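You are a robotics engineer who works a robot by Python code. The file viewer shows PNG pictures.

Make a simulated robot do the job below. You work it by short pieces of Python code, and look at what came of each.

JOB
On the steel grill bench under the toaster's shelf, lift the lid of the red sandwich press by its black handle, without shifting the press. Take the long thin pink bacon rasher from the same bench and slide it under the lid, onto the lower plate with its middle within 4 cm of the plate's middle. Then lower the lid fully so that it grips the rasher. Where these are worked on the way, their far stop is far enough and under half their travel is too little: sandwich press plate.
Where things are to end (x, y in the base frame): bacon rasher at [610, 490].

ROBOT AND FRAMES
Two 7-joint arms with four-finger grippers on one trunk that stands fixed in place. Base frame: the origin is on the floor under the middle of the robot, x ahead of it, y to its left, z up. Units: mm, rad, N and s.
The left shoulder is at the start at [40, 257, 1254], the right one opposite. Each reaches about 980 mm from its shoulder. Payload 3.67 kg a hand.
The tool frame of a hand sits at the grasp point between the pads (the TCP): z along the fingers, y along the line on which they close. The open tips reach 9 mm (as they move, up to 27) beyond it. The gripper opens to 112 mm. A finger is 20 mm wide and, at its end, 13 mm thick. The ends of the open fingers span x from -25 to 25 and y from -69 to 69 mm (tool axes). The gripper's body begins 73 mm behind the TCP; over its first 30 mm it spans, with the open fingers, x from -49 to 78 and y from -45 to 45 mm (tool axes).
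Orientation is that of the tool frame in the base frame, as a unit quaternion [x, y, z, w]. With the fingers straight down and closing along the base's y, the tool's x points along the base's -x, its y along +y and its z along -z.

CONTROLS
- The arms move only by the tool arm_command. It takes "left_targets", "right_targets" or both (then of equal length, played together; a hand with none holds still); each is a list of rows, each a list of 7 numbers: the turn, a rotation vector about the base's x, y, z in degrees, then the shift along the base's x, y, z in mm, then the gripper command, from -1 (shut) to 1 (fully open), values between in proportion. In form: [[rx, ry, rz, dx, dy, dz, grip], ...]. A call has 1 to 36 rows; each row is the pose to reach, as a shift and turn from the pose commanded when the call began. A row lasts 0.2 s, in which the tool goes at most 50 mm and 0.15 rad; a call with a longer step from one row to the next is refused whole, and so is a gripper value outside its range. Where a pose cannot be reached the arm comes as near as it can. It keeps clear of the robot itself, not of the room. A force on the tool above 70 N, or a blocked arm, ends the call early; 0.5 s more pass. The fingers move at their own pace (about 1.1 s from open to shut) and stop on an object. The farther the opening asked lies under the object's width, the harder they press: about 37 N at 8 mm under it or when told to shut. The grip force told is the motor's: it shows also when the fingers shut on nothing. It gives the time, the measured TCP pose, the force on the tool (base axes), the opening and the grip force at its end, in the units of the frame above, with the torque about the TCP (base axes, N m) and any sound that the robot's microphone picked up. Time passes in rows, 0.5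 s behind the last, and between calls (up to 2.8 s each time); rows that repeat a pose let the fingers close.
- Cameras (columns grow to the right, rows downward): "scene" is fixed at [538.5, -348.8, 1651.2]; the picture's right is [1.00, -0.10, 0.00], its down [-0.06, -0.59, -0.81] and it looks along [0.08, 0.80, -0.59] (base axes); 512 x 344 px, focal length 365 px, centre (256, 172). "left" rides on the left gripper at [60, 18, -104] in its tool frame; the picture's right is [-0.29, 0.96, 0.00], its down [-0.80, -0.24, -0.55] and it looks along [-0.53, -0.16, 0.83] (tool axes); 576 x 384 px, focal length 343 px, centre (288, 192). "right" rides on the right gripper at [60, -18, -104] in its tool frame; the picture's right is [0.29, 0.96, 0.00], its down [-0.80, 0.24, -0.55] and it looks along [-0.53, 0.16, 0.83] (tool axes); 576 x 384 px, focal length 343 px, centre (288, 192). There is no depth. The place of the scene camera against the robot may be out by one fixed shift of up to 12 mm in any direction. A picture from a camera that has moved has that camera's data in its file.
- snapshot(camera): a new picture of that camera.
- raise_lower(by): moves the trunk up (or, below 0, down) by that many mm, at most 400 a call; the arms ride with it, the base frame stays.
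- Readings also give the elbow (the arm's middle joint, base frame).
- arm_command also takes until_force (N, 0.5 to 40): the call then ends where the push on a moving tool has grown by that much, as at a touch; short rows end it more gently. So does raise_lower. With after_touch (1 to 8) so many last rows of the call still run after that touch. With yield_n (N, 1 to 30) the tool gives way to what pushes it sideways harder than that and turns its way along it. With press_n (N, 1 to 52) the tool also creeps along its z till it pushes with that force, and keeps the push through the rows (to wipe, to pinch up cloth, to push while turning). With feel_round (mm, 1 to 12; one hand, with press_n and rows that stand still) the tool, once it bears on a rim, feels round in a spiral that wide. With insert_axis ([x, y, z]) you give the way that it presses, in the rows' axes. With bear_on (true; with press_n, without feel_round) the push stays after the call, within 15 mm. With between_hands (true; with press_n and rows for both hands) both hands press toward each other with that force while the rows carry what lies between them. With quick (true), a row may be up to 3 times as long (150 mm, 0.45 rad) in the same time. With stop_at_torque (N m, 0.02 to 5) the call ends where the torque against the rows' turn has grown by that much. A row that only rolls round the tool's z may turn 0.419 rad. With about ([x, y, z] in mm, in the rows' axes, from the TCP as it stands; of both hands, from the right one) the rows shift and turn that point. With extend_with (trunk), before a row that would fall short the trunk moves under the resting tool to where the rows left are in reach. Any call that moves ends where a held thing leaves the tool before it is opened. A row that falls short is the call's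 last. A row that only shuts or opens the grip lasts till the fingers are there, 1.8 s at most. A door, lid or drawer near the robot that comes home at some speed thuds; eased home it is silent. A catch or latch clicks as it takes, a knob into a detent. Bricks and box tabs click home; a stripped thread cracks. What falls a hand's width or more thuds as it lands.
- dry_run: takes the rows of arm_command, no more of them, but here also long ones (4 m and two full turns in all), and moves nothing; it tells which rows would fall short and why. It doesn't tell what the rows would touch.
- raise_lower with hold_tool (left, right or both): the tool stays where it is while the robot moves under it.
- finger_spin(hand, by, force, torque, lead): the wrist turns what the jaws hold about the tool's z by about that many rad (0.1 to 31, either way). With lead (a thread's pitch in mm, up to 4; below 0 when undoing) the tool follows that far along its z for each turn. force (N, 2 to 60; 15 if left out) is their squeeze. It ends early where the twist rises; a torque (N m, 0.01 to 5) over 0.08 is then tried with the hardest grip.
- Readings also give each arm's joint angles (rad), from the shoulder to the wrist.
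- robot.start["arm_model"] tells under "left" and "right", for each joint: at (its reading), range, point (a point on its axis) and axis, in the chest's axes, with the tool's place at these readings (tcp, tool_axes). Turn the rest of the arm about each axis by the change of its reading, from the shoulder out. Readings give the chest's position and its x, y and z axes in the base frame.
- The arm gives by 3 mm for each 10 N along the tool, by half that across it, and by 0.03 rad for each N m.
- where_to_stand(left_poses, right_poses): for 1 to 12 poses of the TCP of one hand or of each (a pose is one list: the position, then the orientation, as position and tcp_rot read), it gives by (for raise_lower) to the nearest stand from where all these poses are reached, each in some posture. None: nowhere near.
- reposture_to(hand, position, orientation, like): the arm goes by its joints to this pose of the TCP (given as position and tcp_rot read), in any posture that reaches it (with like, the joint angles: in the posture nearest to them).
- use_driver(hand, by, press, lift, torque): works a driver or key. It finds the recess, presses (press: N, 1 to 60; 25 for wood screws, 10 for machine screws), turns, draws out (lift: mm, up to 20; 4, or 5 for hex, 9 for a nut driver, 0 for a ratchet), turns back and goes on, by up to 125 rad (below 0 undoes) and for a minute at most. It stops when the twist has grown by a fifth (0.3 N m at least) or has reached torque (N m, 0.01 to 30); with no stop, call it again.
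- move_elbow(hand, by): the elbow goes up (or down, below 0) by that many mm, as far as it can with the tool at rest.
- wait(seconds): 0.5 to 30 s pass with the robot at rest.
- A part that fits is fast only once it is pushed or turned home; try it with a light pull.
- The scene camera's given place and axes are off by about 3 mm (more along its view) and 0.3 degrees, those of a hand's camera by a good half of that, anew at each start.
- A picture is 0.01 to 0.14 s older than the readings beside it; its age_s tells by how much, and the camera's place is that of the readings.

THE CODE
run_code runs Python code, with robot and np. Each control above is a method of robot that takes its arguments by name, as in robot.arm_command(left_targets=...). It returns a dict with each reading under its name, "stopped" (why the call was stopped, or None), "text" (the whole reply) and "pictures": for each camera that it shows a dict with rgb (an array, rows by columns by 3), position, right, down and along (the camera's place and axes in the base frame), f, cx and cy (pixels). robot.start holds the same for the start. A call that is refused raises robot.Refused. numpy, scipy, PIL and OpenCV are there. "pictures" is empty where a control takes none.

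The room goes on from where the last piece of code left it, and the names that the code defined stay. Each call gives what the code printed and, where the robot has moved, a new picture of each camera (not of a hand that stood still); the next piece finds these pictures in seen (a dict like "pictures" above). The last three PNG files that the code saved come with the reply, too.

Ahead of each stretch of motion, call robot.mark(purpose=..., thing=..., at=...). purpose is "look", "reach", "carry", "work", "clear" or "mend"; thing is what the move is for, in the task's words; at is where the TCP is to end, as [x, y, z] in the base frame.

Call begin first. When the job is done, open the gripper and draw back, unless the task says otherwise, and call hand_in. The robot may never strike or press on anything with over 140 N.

Request:
begin()

```text
The code runs in /workdir/runs/start0.
t: 0.0
left_position: [336.9, 380.5, 1289.4]
left_tcp_rot: [0.0, 1.0, -0.001, 0.0]
left_ft_force: [0.4, 0.3, -0.2]
left_ft_torque: [0.02, 0.0, -0.03]
left_grip_width: 111.9
left_grasp_force: 0.1
left_joint angles: [0.473, 2.021, 0.091, 2.175, 2.253, -1.784, 0.59]
left_elbow: [-2.2, 572.2, 1406.9]
right_position: [428.5, 42.8, 1344.9]
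right_tcp_rot: [0.0, 1.0, -0.001, -0.001]
right_ft_force: [0.0, 0.2, 1.5]
right_ft_torque: [-0.02, 0.02, 0.01]
right_grip_width: 111.9
right_grasp_force: 0.2
right_joint angles: [2.012, 0.269, -1.283, 1.567, -1.115, 1.946, -1.693]
right_elbow: [351.6, -319.3, 1410.9]
trunk travel left (down, up): [-375.0, 139.0]
chest position: [4.8, 3.7, 1253.8]
chest axes: [[1.0, 0.0002, -0.0034], [-0.0002, 1.0, -0.0018], [0.0034, 0.0018, 1.0]]
at 0 s; pictures: scene, right, left
```

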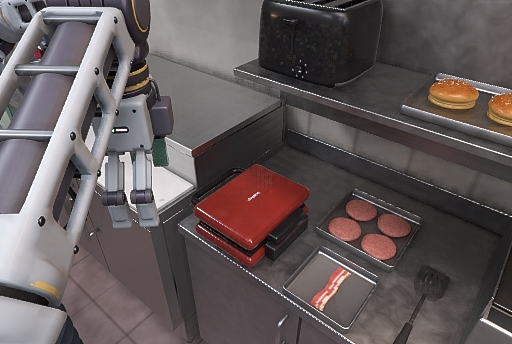

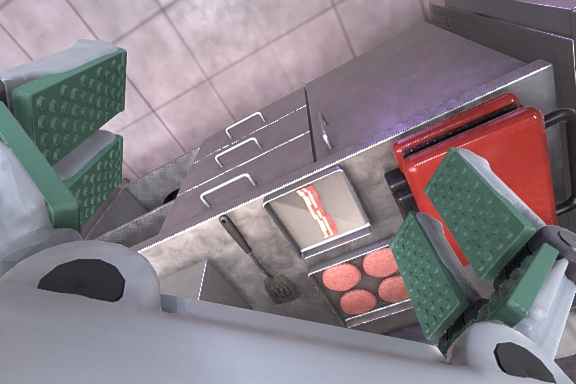

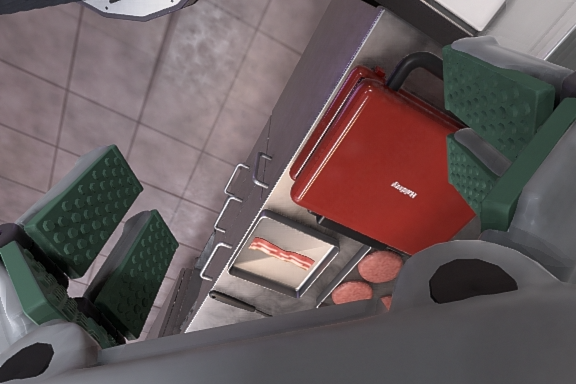

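```python
from PIL import Image
import json
S=robot.start
print(S.keys())
for k,v in S['pictures'].items():
    print(k,{a:b for a,b in v.items() if a!='rgb'})
    im=Image.fromarray(v['rgb']); im.resize((im.width*3,im.height*3),Image.LANCZOS).save(f'{k}0.png')
print(S['arm_model'])
print(S['text'])
```

```text
dict_keys(['stopped', 'text', 't', 'left_position', 'left_tcp_rot', 'left_ft_force', 'left_ft_torque', 'left_grip_width', 'left_grasp_force', 'left_joint angles', 'left_elbow', 'right_position', 'right_tcp_rot', 'right_ft_force', 'right_ft_torque', 'right_grip_width', 'right_grasp_force', 'right_joint angles', 'right_elbow', 'trunk travel left (down, up)', 'chest position', 'chest axes', 'pictures', 'arm_model'])
scene {'position': array([ 538.5, -348.8, 1651.2]), 'right': array([ 0.9951, -0.0988,  0.    ]), 'down': array([-0.0584, -0.5882, -0.8066]), 'along': array([ 0.0797,  0.8027, -0.5911]), 'f': 364.6, 'cx': 256.0, 'cy': 172.0, 'age_s': 0.024}
right {'position': array([ 368.6,   24.1, 1450.8]), 'right': array([-0.2882,  0.9576, -0.0011]), 'down': array([0.7974, 0.2407, 0.5535]), 'along': array([ 0.5302,  0.1586, -0.8329]), 'f': 342.6, 'cx': 288.0, 'cy': 192.0, 'age_s': 0.032}
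left {'position': array([ 276.4,  397.7, 1392.3]), 'right': array([ 0.2862,  0.9581, -0.0017]), 'down': array([ 0.799 , -0.2377,  0.5523]), 'along': array([ 0.5288, -0.1594, -0.8336]), 'f': 342.6, 'cx': 288.0, 'cy': 192.0, 'age_s': 0.018}
{'left': {'at': [0.47246, 2.02179, 0.09093, 2.17398, 2.25357, -1.78373, 0.58922], 'range': [[-1.15192, 2.96706], [-0.40143, 2.56563], [-2.56563, 2.56563], [0.03491, 2.51327], [-2.86234, 2.86234], [-2.00713, 2.00713], [-3.00197, 3.00197]], 'point': [[35.8, 178.8, 1.4], [35.8, 254.3, 1.5], [14.7, 349.1, 42.5], [-7.0, 569.0, 155.4], [107.0, 522.8, 202.9], [327.5, 375.1, 261.2], [327.8, 375.2, 206.2]], 'axis': [[0.0, -1.0, -0.0018], [0.8889, -0.0008, 0.4581], [0.1997, -0.8993, -0.3891], [0.4913, 0.4355, -0.7543], [-0.8114, 0.5435, -0.2148], [-0.5555, -0.8315, -0.0055], [-0.0059, -0.0026, 1.0]], 'slides': [False, False, False, False, False, False, False], 'tcp': [328.8, 375.7, 39.7], 'tool_axes': [[-1.0, -0.0002, -0.0059], [-0.0002, 1.0, 0.0026], [0.0059, 0.0026, -1.0]]}, 'right': {'at': [2.01306, 0.26896, -1.28369, 1.56678, -1.11544, 1.94534, -1.69332], 'range': [[-1.15192, 2.96706], [-0.40143, 2.56563], [-2.56563, 2.56563], [0.03491, 2.51327], [-2.86234, 2.86234], [-2.00713, 2.00713], [-3.00197, 3.00197]], 'point': [[35.8, -183.3, 0.7], [35.8, -258.8, 0.6], [127.5, -286.9, 44.3], [345.0, -322.6, 158.3], [387.4, -213.3, 218.8], [417.7, 37.4, 319.0], [418.0, 37.5, 264.0]], 'axis': [[0.0, -1.0, -0.0018], [0.431, 0.0016, -0.9024], [0.8699, -0.2665, 0.415], [-0.4813, -0.2745, 0.8325], [0.1115, 0.9228, 0.3688], [-0.9925, 0.122, -0.0053], [0.0057, 0.0026, -1.0]], 'slides': [False, False, False, False, False, False, False], 'tcp': [419.0, 37.9, 97.5], 'tool_axes': [[-1.0, -0.0001, -0.0057], [-0.0001, 1.0, 0.0026], [0.0057, 0.0026, -1.0]]}}
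t: 0.0
left_position: [336.9, 380.5, 1289.4]
left_tcp_rot: [0.0, 1.0, -0.001, 0.0]
left_ft_force: [0.4, 0.3, -0.2]
left_ft_torque: [0.02, 0.0, -0.03]
left_grip_width: 111.9
left_grasp_force: 0.1
left_joint angles: [0.473, 2.021, 0.091, 2.175, 2.253, -1.784, 0.59]
left_elbow: [-2.2, 572.2, 1406.9]
right_position: [428.5, 42.8, 1344.9]
right_tcp_rot: [0.0, 1.0, -0.001, -0.001]
right_ft_force: [0.0, 0.2, 1.5]
right_ft_torque: [-0.02, 0.02, 0.01]
right_grip_width: 111.9
right_grasp_force: 0.2
right_joint angles: [2.012, 0.269, -1.283, 1.567, -1.115, 1.946, -1.693]
right_elbow: [351.6, -319.3, 1410.9]
trunk travel left (down, up): [-375.0, 139.0]
chest position: [4.8, 3.7, 1253.8]
chest axes: [[1.0, 0.0002, -0.0034], [-0.0002, 1.0, -0.0018], [0.0034, 0.0018, 1.0]]
at 0 s; pictures: scene0.png, right0.png, left0.png
```

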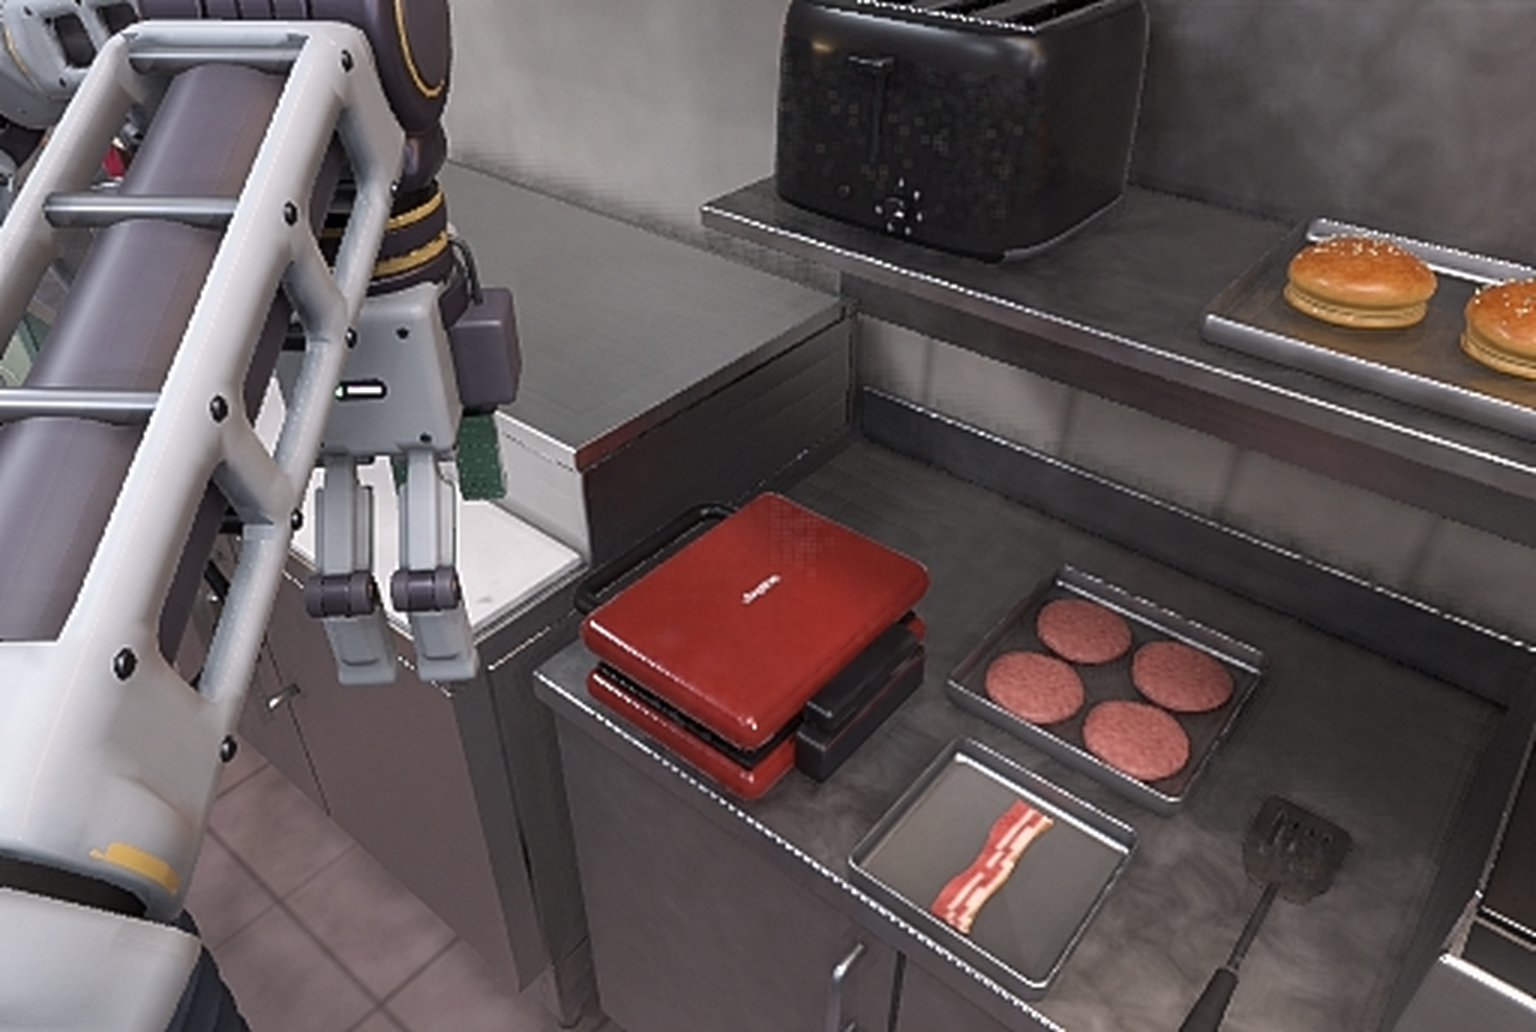

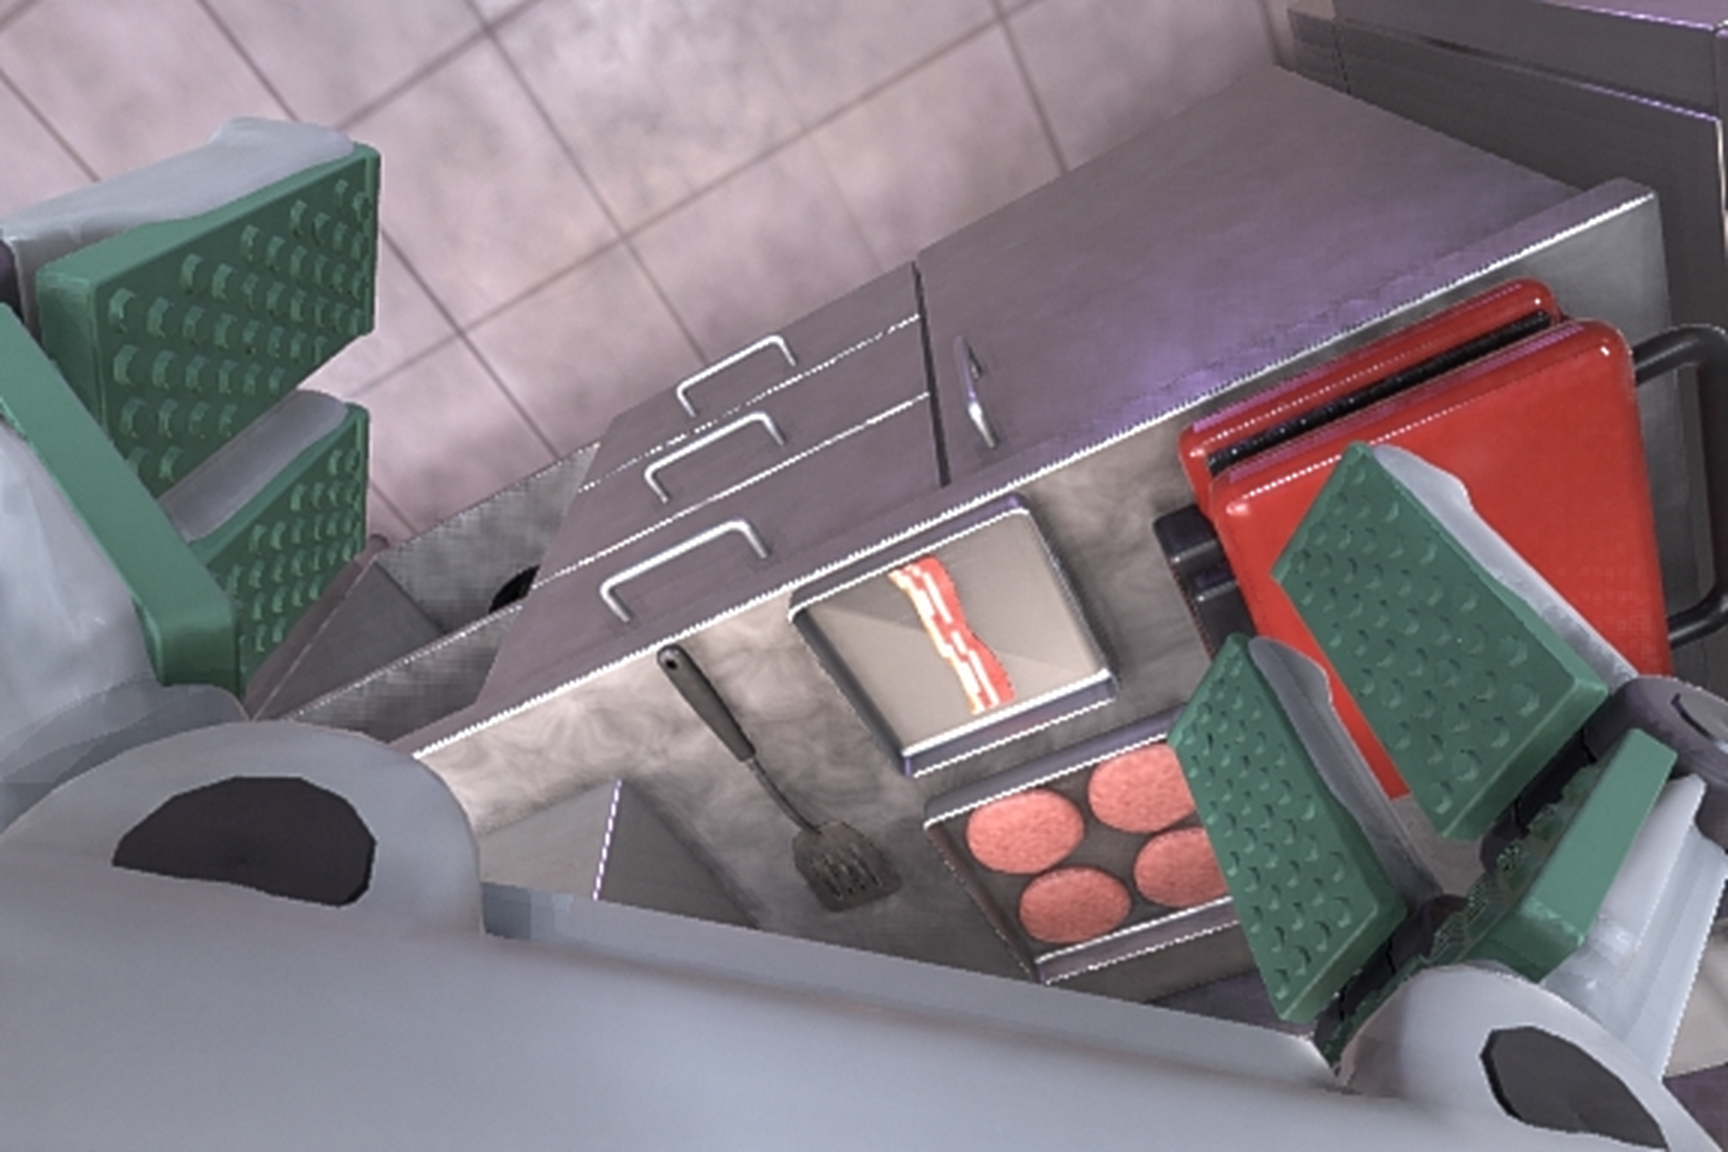

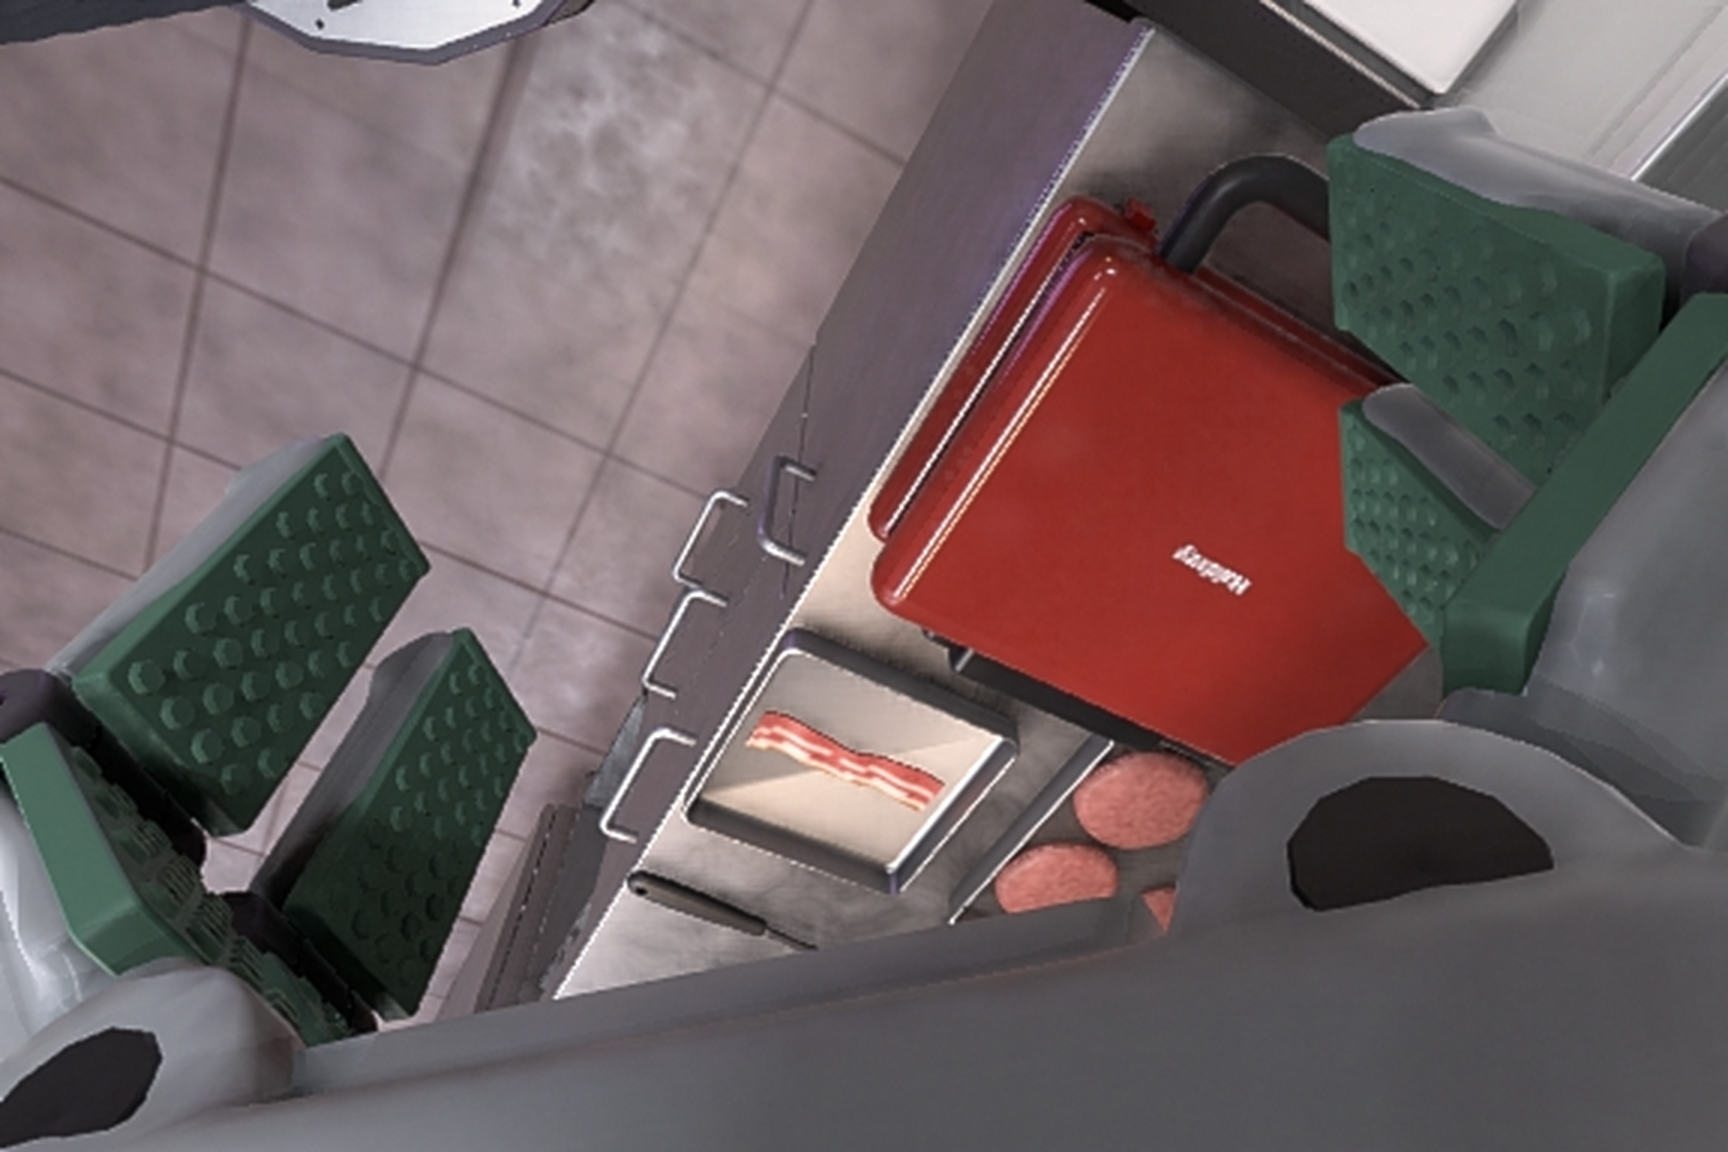

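```python
np.set_printoptions(precision=1,suppress=True)
P0=S['pictures']
def ray(c,u,v,s=1):
    u=u/s; v=v/s
    d=c['along']+c['right']*(u-c['cx'])/c['f']+c['down']*(v-c['cy'])/c['f']
    return np.array(c['position']),d/np.linalg.norm(d)
def tri(obs,s=3):
    A=np.zeros((3,3));b=np.zeros(3);R=[]
    for c,u,v in obs:
        o,d=ray(c,u,v,s);M=np.eye(3)-np.outer(d,d);A+=M;b+=M@o;R.append((o,M))
    p=np.linalg.solve(A,b)
    return p,[round(float(np.linalg.norm(M@(p-o))),1) for o,M in R]
def onz(c,u,v,z,s=3):
    o,d=ray(c,u,v,s);return o+d*(z-o[2])/d[2]
def proj(c,p,s=1):
    q=np.array(p)-c['position'];z=q@c['along']
    return np.array([c['cx']+c['f']*(q@c['right'])/z,c['cy']+c['f']*(q@c['down'])/z])*s
sc,rc,lc=P0['scene'],P0['right'],P0['left']
pts={'bench corner':[(sc,537,675),(rc,1650,195),(lc,1148,28)],
'tray nl':[(sc,850,860),(rc,1025,505),(lc,790,645)],
'tray fl':[(sc,958,738),(rc,1112,675),(lc,1012,740)],
'tray fr':[(sc,1137,830),(rc,905,755),(lc,893,878)],
'tray nr':[(sc,1040,992),(rc,790,600),(lc,686,810)],
'bacon far L':[(sc,1020,799),(rc,1014,698),(lc,945,783)],
'bacon far R':[(sc,1055,820),(rc,975,714),(lc,925,812)],
'bacon near L':[(sc,930,908),(rc,935,558),(lc,765,712)],
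'bacon near R':[(sc,968,934),(rc,888,573),(lc,745,745)],
'logo':[(sc,761,589),(lc,1212,570)],
'lid near hinge corner':[(sc,750,725),(rc,1237,508),(lc,900,592)],
'lid near handle corner':[(sc,592,625),(rc,1605,350),(lc,1110,265)],
'patty1':[(sc,1035,686),(rc,1145,785),(lc,1140,800)],
'patty2':[(sc,1136,738),(rc,1025,830),(lc,1055,880)],
'spat hole':[(rc,672,662),(lc,641,888)],
}
for k,o in pts.items(): print(k,*tri(o))
def crop(c,box,s,name):
    im=Image.fromarray(c['rgb']).crop(box); im=im.resize((im.width*s,im.height*s),Image.BICUBIC); im.save(name)
crop(sc,(170,145,330,285),8,'a.png')
crop(lc,(280,30,490,270),6,'b.png')
crop(rc,(370,70,576,280),6,'c.png')
```

```text
bench corner [373.9 516.9 815.9] [3.4, 4.1, 4.6]
tray nl [666.3 229.4 845.2] [3.6, 2.6, 3.3]
tray fl [791.1 353.3 844.4] [8.0, 7.5, 1.8]
tray fr [921.7 230.6 838.6] [13.2, 8.3, 5.8]
tray nr [797.   98.8 836.8] [3.8, 3.6, 1.3]
bacon far L [840.1 293.5 826.3] [4.0, 4.3, 4.2]
bacon far R [867.3 270.2 823.6] [2.9, 3.6, 3.0]
bacon near L [730.4 187.6 830. ] [1.9, 3.6, 4.0]
bacon near R [756.8 161.2 827.2] [2.6, 2.7, 2.5]
logo [613.  488.5 942.1] [2.5, 2.5]
lid near hinge corner [590.9 323.  924.8] [2.5, 4.0, 2.1]
lid near handle corner [445.7 463.8 927.9] [4.0, 4.8, 4.1]
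patty1 [896.8 433.6 828.9] [4.5, 4.5, 3.3]
patty2 [974.8 354.7 827.8] [4.5, 3.7, 6.1]
spat hole [883.1  23.4 825.8] [2.2, 2.2]
at 0 s; pictures: a.png, b.png, c.png
```

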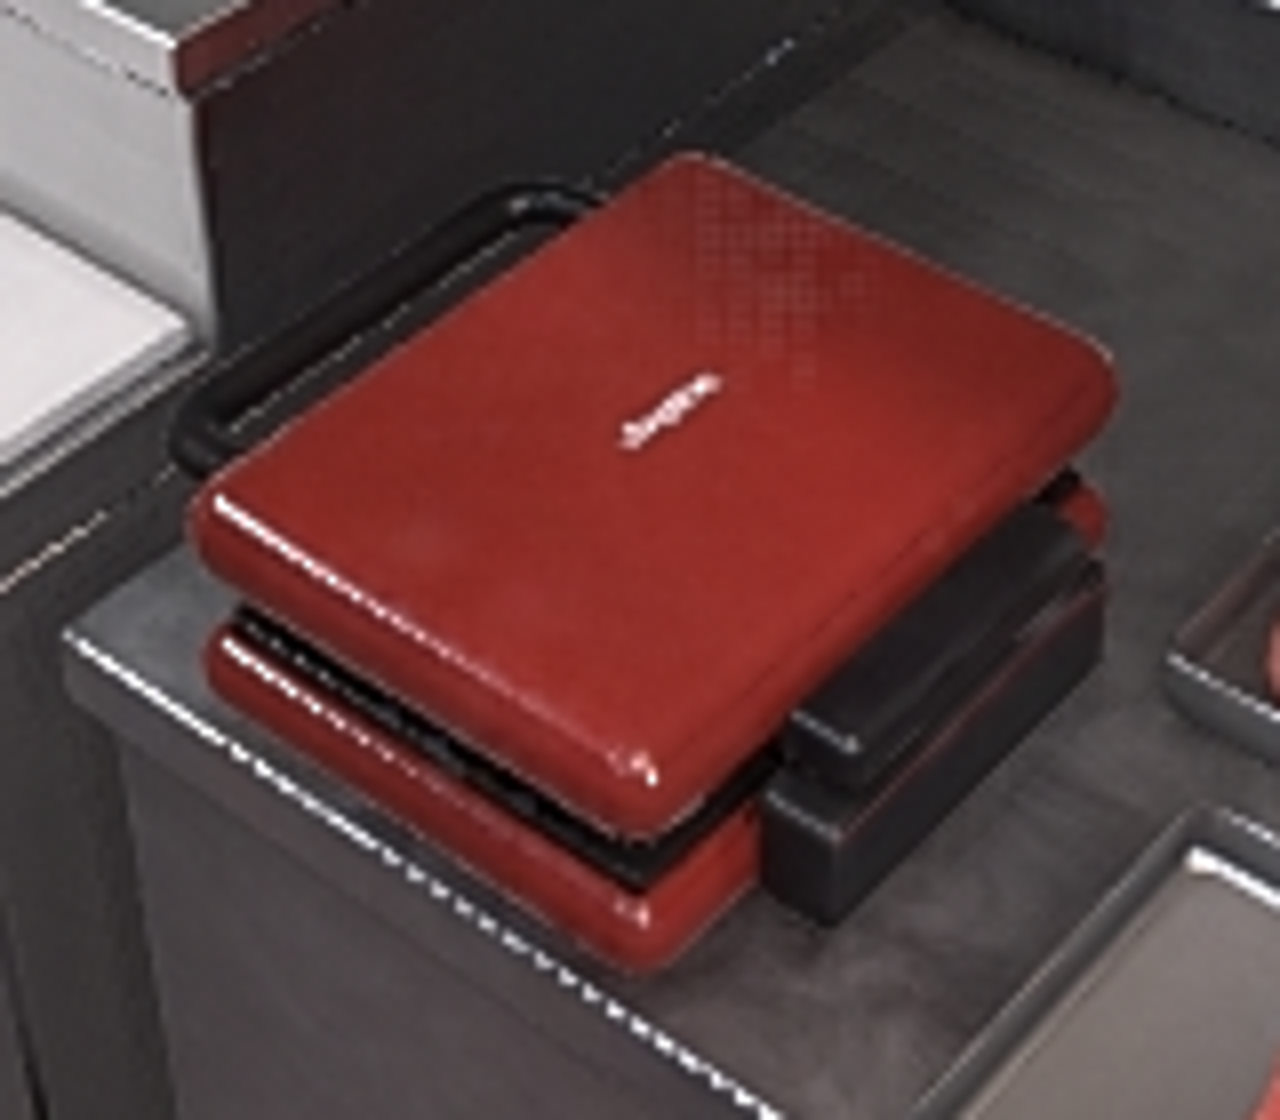

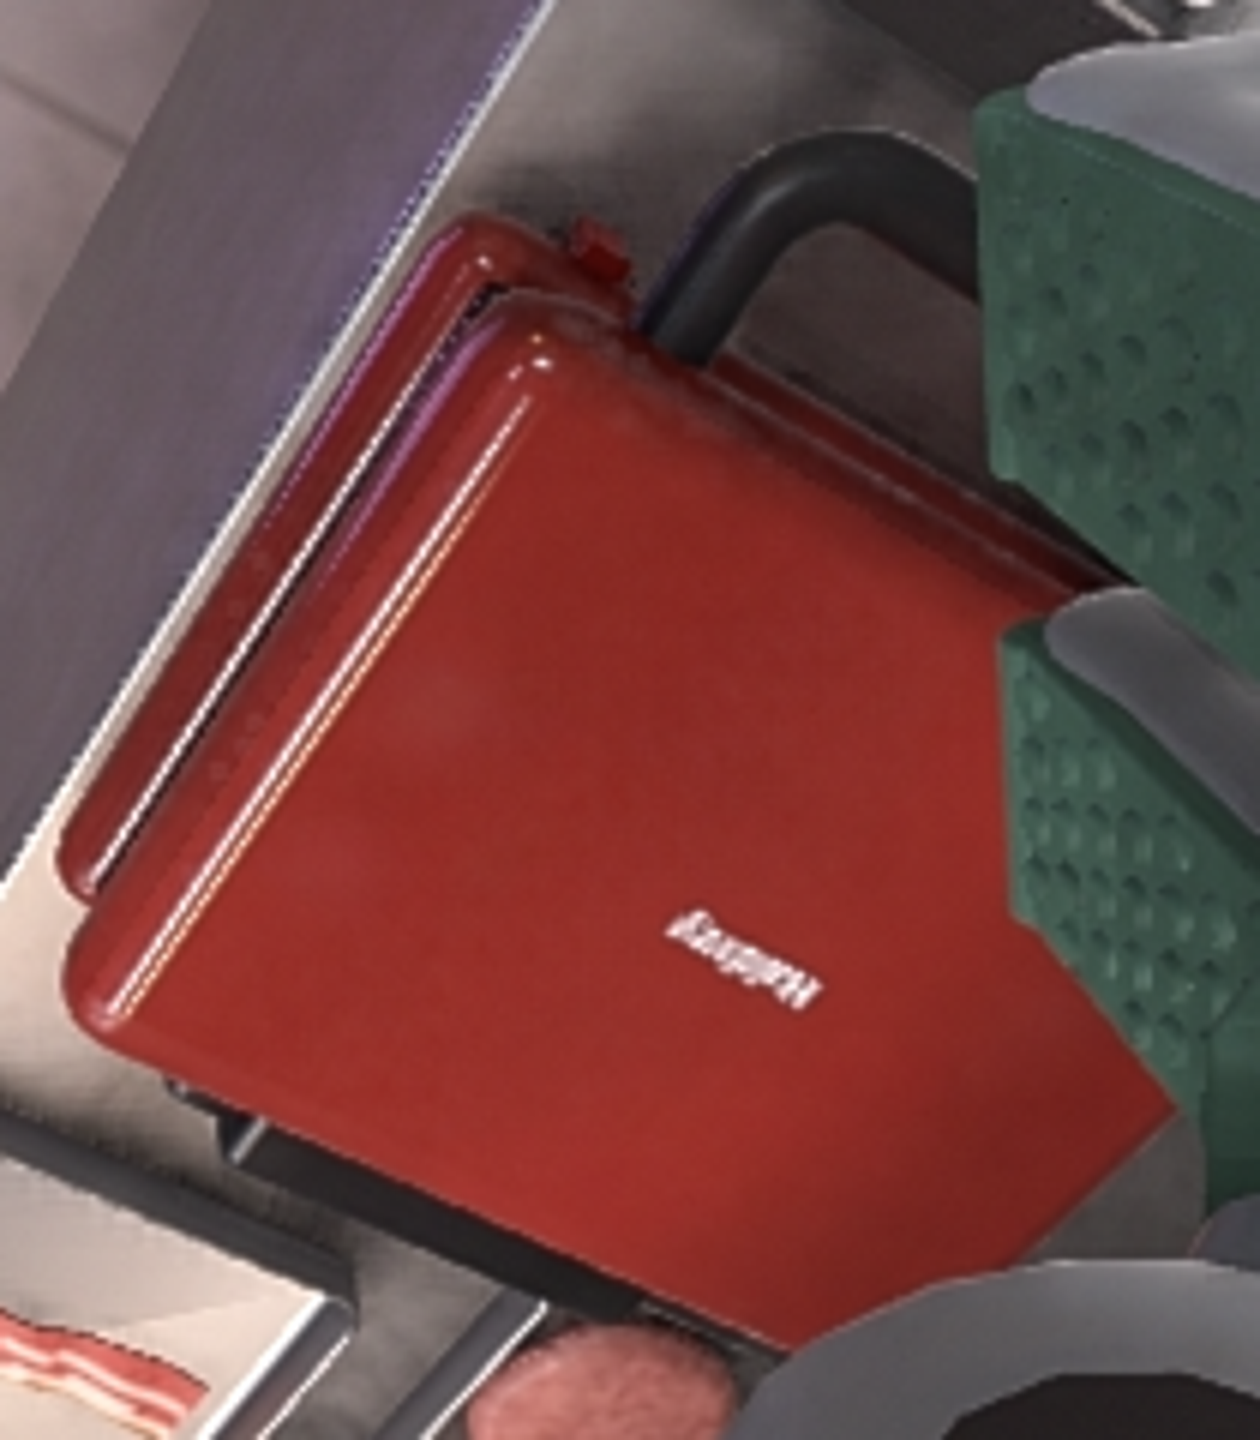

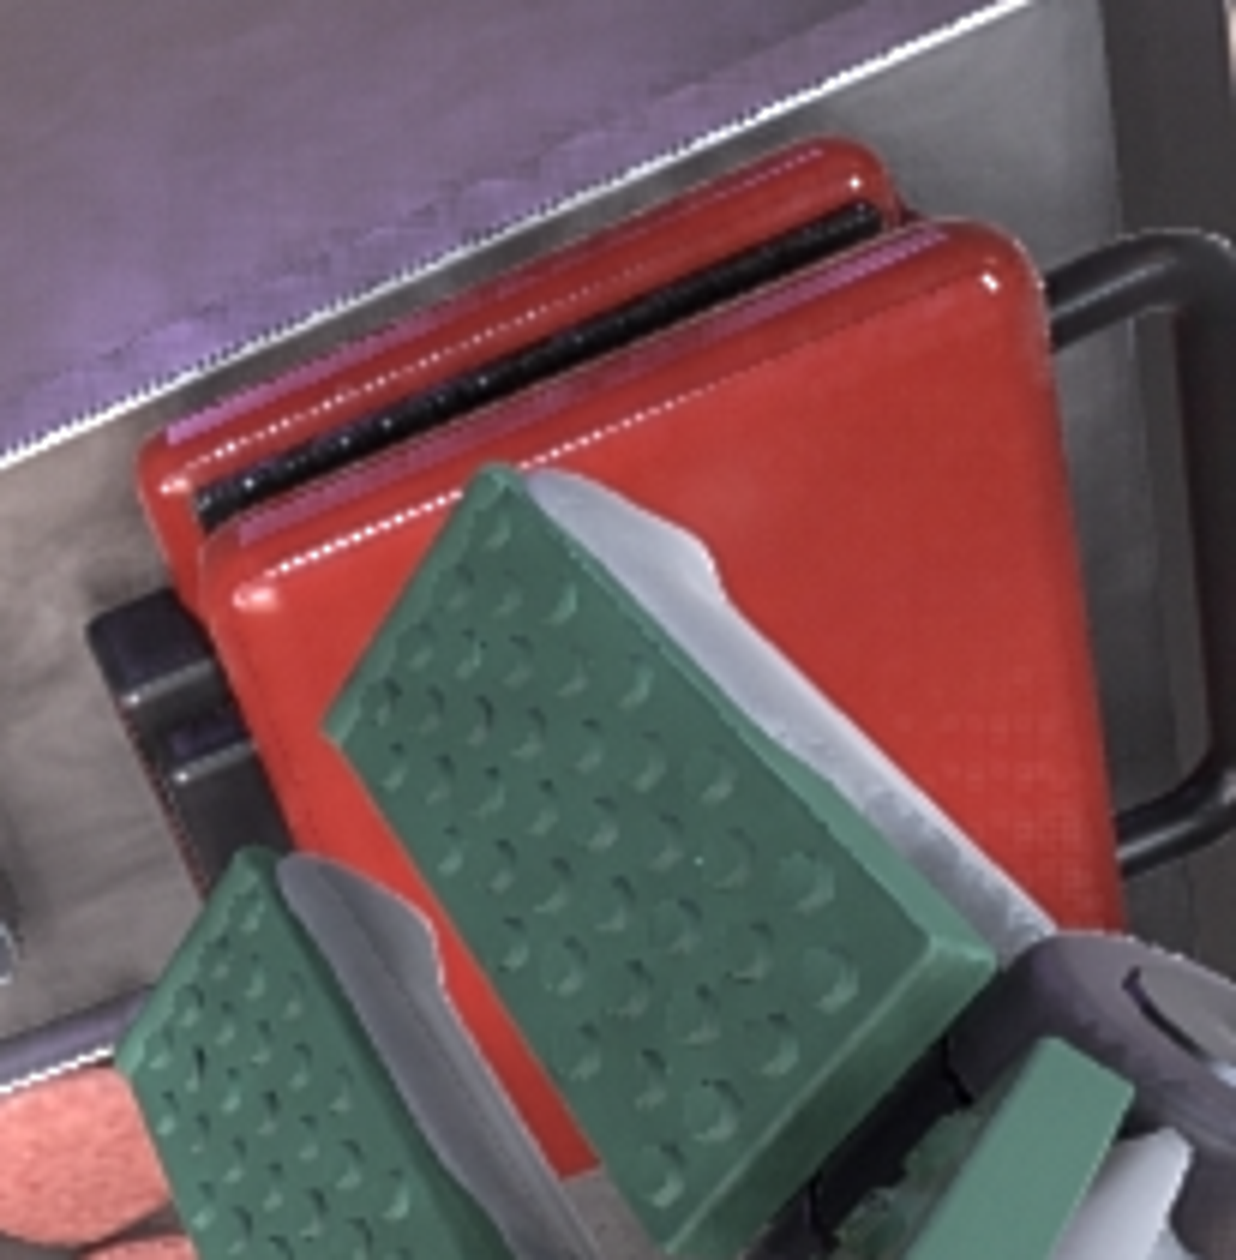

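```python
from scipy.optimize import least_squares
from scipy.spatial.transform import Rotation as Rot
def adj(c,x):
    R=Rot.from_rotvec(np.radians(x[3:6])).as_matrix()
    d=dict(c); d['position']=c['position']+x[:3]
    for k in('right','down','along'): d[k]=R@c[k]
    return d
names=[k for k in pts if k not in('tray fl','tray fr','lid near hinge corner','lid near handle corner')]
idx={id(sc):0,id(rc):1,id(lc):2}
def res(x):
    cs=[adj(c,x[6*i:6*i+6]) for i,c in enumerate((sc,rc,lc))]
    r=list(x[0:3]/7)+list(x[3:6]/.3)+list(x[6:9]/1.7)+list(x[9:12]/.17)+list(x[12:15]/1.7)+list(x[15:18]/.17)
    for j,k in enumerate(names):
        p=x[18+3*j:21+3*j]
        for c,u,v in pts[k]: r+=list((proj(cs[idx[id(c)]],p)-np.array([u,v])/3)/0.8)
    return r
x0=np.r_[np.zeros(18),np.concatenate([tri(pts[k])[0] for k in names])]
sol=least_squares(res,x0,loss='soft_l1').x
print(sol[:18].round(2).tolist())
sc2,rc2,lc2=[adj(c,sol[6*i:6*i+6]) for i,c in enumerate((sc,rc,lc))]
ang=np.radians(45)
A=np.array([np.cos(ang),np.sin(ang),0]);B=np.array([-np.sin(ang),np.cos(ang),0]);Z=np.array([0,0,1.]);O=np.array([610,490,0.])
def toB(p): q=np.array(p)-O; return np.array([q@A,q@B,q[2]])
def frB(a,b,z): return O+a*A+b*B+z*Z
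for j,k in enumerate(names): print(k,sol[18+3*j:21+3*j],toB(sol[18+3*j:21+3*j]))
def S_(u,v): return (sc2,(170+u/8)*3,(145+v/8)*3)
def L_(u,v): return (lc2,(280+u/6)*3,(30+v/6)*3)
def R_(u,v): return (rc2,(370+u/6)*3,(70+v/6)*3)
for k,o in {'handle near corner':[S_(195,430),L_(830,178),R_(1190,270)],
 'handle far corner':[S_(525,200),R_(1230,790)],
 'handle near root':[L_(670,350),R_(1048,320)],
 'hinge up corner':[S_(855,745),R_(180,775),L_(235,1158)],
 'hinge low corner':[S_(835,835),R_(130,698),L_(172,1085)],
 'hinge foot':[S_(830,925),R_(88,628)],
 'plate corner hinge':[S_(640,890),R_(197,490)],
 'plate corner handle':[S_(240,612),R_(868,205),L_(490,288)],
 }.items():
    p,e=tri(o);print(k,p,toB(p),e)
for k,(u,v) in {'bench edge1':(537,675),'edge2':(1060,1028),'back corner':(860,435),'back2':(1505,705)}.items(): print(k,toB(onz(sc2,u,v,820)))
for k,(u,v) in {'1':(1650,195),'2':(415,755)}.items(): print('r',k,toB(onz(rc2,u,v,820)))
for k,(u,v) in {'1':(1148,28),'2':(555,995)}.items(): print('l',k,toB(onz(lc2,u,v,820)))
```

```text
[0.03, -2.02, -1.48, -0.15, 0.04, -0.01, -0.92, -0.0, 0.12, -0.0, 0.11, 0.17, 0.92, 0.12, -0.04, 0.04, -0.12, -0.06]
bench corner [373.2 518.1 810.2] [-147.6  187.3  810.2]
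tray nl [666.8 228.9 842. ] [-144.4 -224.8  842. ]
tray nr [798.4  98.  834. ] [-143.9 -410.4  834. ]
bacon far L [841.2 293.3 823.1] [  24.3 -302.6  823.1]
bacon far R [868.4 269.9 820.6] [  27.1 -338.4  820.6]
bacon near L [731.2 187.  826.6] [-128.6 -300.   826.6]
bacon near R [757.8 160.5 823.9] [-128.5 -337.5  823.9]
logo [615.1 487.9 938.6] [  2.1  -5.1 938.6]
patty1 [897.7 433.6 826. ] [ 163.6 -243.3  826. ]
patty2 [975.5 354.5 825.2] [ 162.6 -354.3  825.2]
spat hole [879.3  25.4 829.6] [-138.1 -519.   829.6]
handle near corner [432.  536.6 900.8] [-92.9 158.8 900.8] [1.2, 1.1, 2.0]
handle far corner [568.4 657.3 916.1] [ 88.9 147.7 916.1] [0.5, 0.5]
handle near root [454.3 493.6 916.5] [-107.5  112.6  916.5] [1.8, 1.8]
hinge up corner [664.8 339.5 908.6] [ -67.6 -145.1  908.6] [0.3, 0.5, 0.9]
hinge low corner [656.1 324.9 880.1] [ -84.1 -149.3  880.1] [0.4, 0.8, 1.0]
hinge foot [655.4 320.4 838.9] [ -87.8 -152.   838.9] [0.4, 0.4]
plate corner hinge [587.8 319.5 864.9] [-136.3 -104.9  864.9] [0.7, 0.7]
plate corner handle [446.6 462.7 869.4] [-134.8   96.3  869.4] [3.3, 2.6, 1.2]
bench edge1 [-152.   179.2  820. ]
edge2 [-151.8 -434.6  820. ]
back corner [458.5 191.4 820. ]
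back2 [ 453.7 -629.9  820. ]
r 1 [-152.3  181.9  820. ]
r 2 [-150.7 -768.9  820. ]
l 1 [-150.8  187.3  820. ]
l 2 [-150.8 -706.2  820. ]
at 0 s; pictures: none, as the robot has not moved
```

```python
def onb(c,u,v,b,s=3):
    o,d=ray(c,u,v,s);t=(b-toB(o)[1])/(d@B);return toB(o+t*d)
def ona(c,u,v,a,s=3):
    o,d=ray(c,u,v,s);t=(a-toB(o)[0])/(d@A);return toB(o+t*d)
p,e=tri([(sc2,583,560),(lc2,1445,92)]);print('board back corner',toB(p),e)
for b in(190,215,240):
    print(b,'raised top front',onb(sc2,578,450,b),'raised bottom',onb(sc2,585,568,b),'raised back',onb(sc2,840,300,b),'board front',onb(sc2,478,640,b))
for b in (150,185):
    print(b,'shelf front left',onb(sc2,703,208,b))
from PIL import ImageDraw
def overlay(c,lines,s,name,box=None):
    im=Image.fromarray(c['rgb']);im=im.resize((im.width*s,im.height*s),Image.BICUBIC);d=ImageDraw.Draw(im)
    for L in lines:
        q=[tuple(proj(c,p,s)) for p in L]
        if len(q)>1:d.line(q,fill=(0,255,255),width=1)
        else: d.ellipse([q[0][0]-3,q[0][1]-3,q[0][0]+3,q[0][1]+3],outline=(255,255,0))
    if box: im=im.crop([x*s for x in box])
    im.save(name)
hb,hz=152,912
lines=[[frB(-105,110,hz),frB(-105,hb,hz),frB(105,hb,hz),frB(105,110,hz)],
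 [frB(a,b,866) for a,b in[(-135,-102),(-135,102),(135,102),(135,-102),(-135,-102)]],
 [frB(a,b,935) for a,b in[(-135,-102),(-135,102),(135,102),(135,-102),(-135,-102)]]]
overlay(sc2,lines,8,'a.png',(160,130,330,285));overlay(lc2,lines,5,'b.png',(280,0,560,270));overlay(rc2,lines,6,'c.png',(370,30,576,280))
```

```text
board back corner [-30.6 229.3 877. ] [0.5, 0.5]
190 raised top front [ -50.9  190.  1050.7] raised bottom [-61.1 190.  904.3] raised back [ 393.5  190.  1052.2] board front [-205.9  190.   903. ]
215 raised top front [ -30.6  215.  1030.3] raised bottom [-41.2 215.  879. ] raised back [ 428.9  215.  1031.9] board front [-191.   215.   877.6]
240 raised top front [ -10.4  240.  1009.9] raised bottom [-21.3 240.  853.6] raised back [ 464.3  240.  1011.5] board front [-176.   240.   852.1]
150 shelf front left [ 103.6  150.  1265.4]
185 shelf front left [ 141.4  185.  1246.1]
at 0 s; pictures: a.png, b.png, c.png
```

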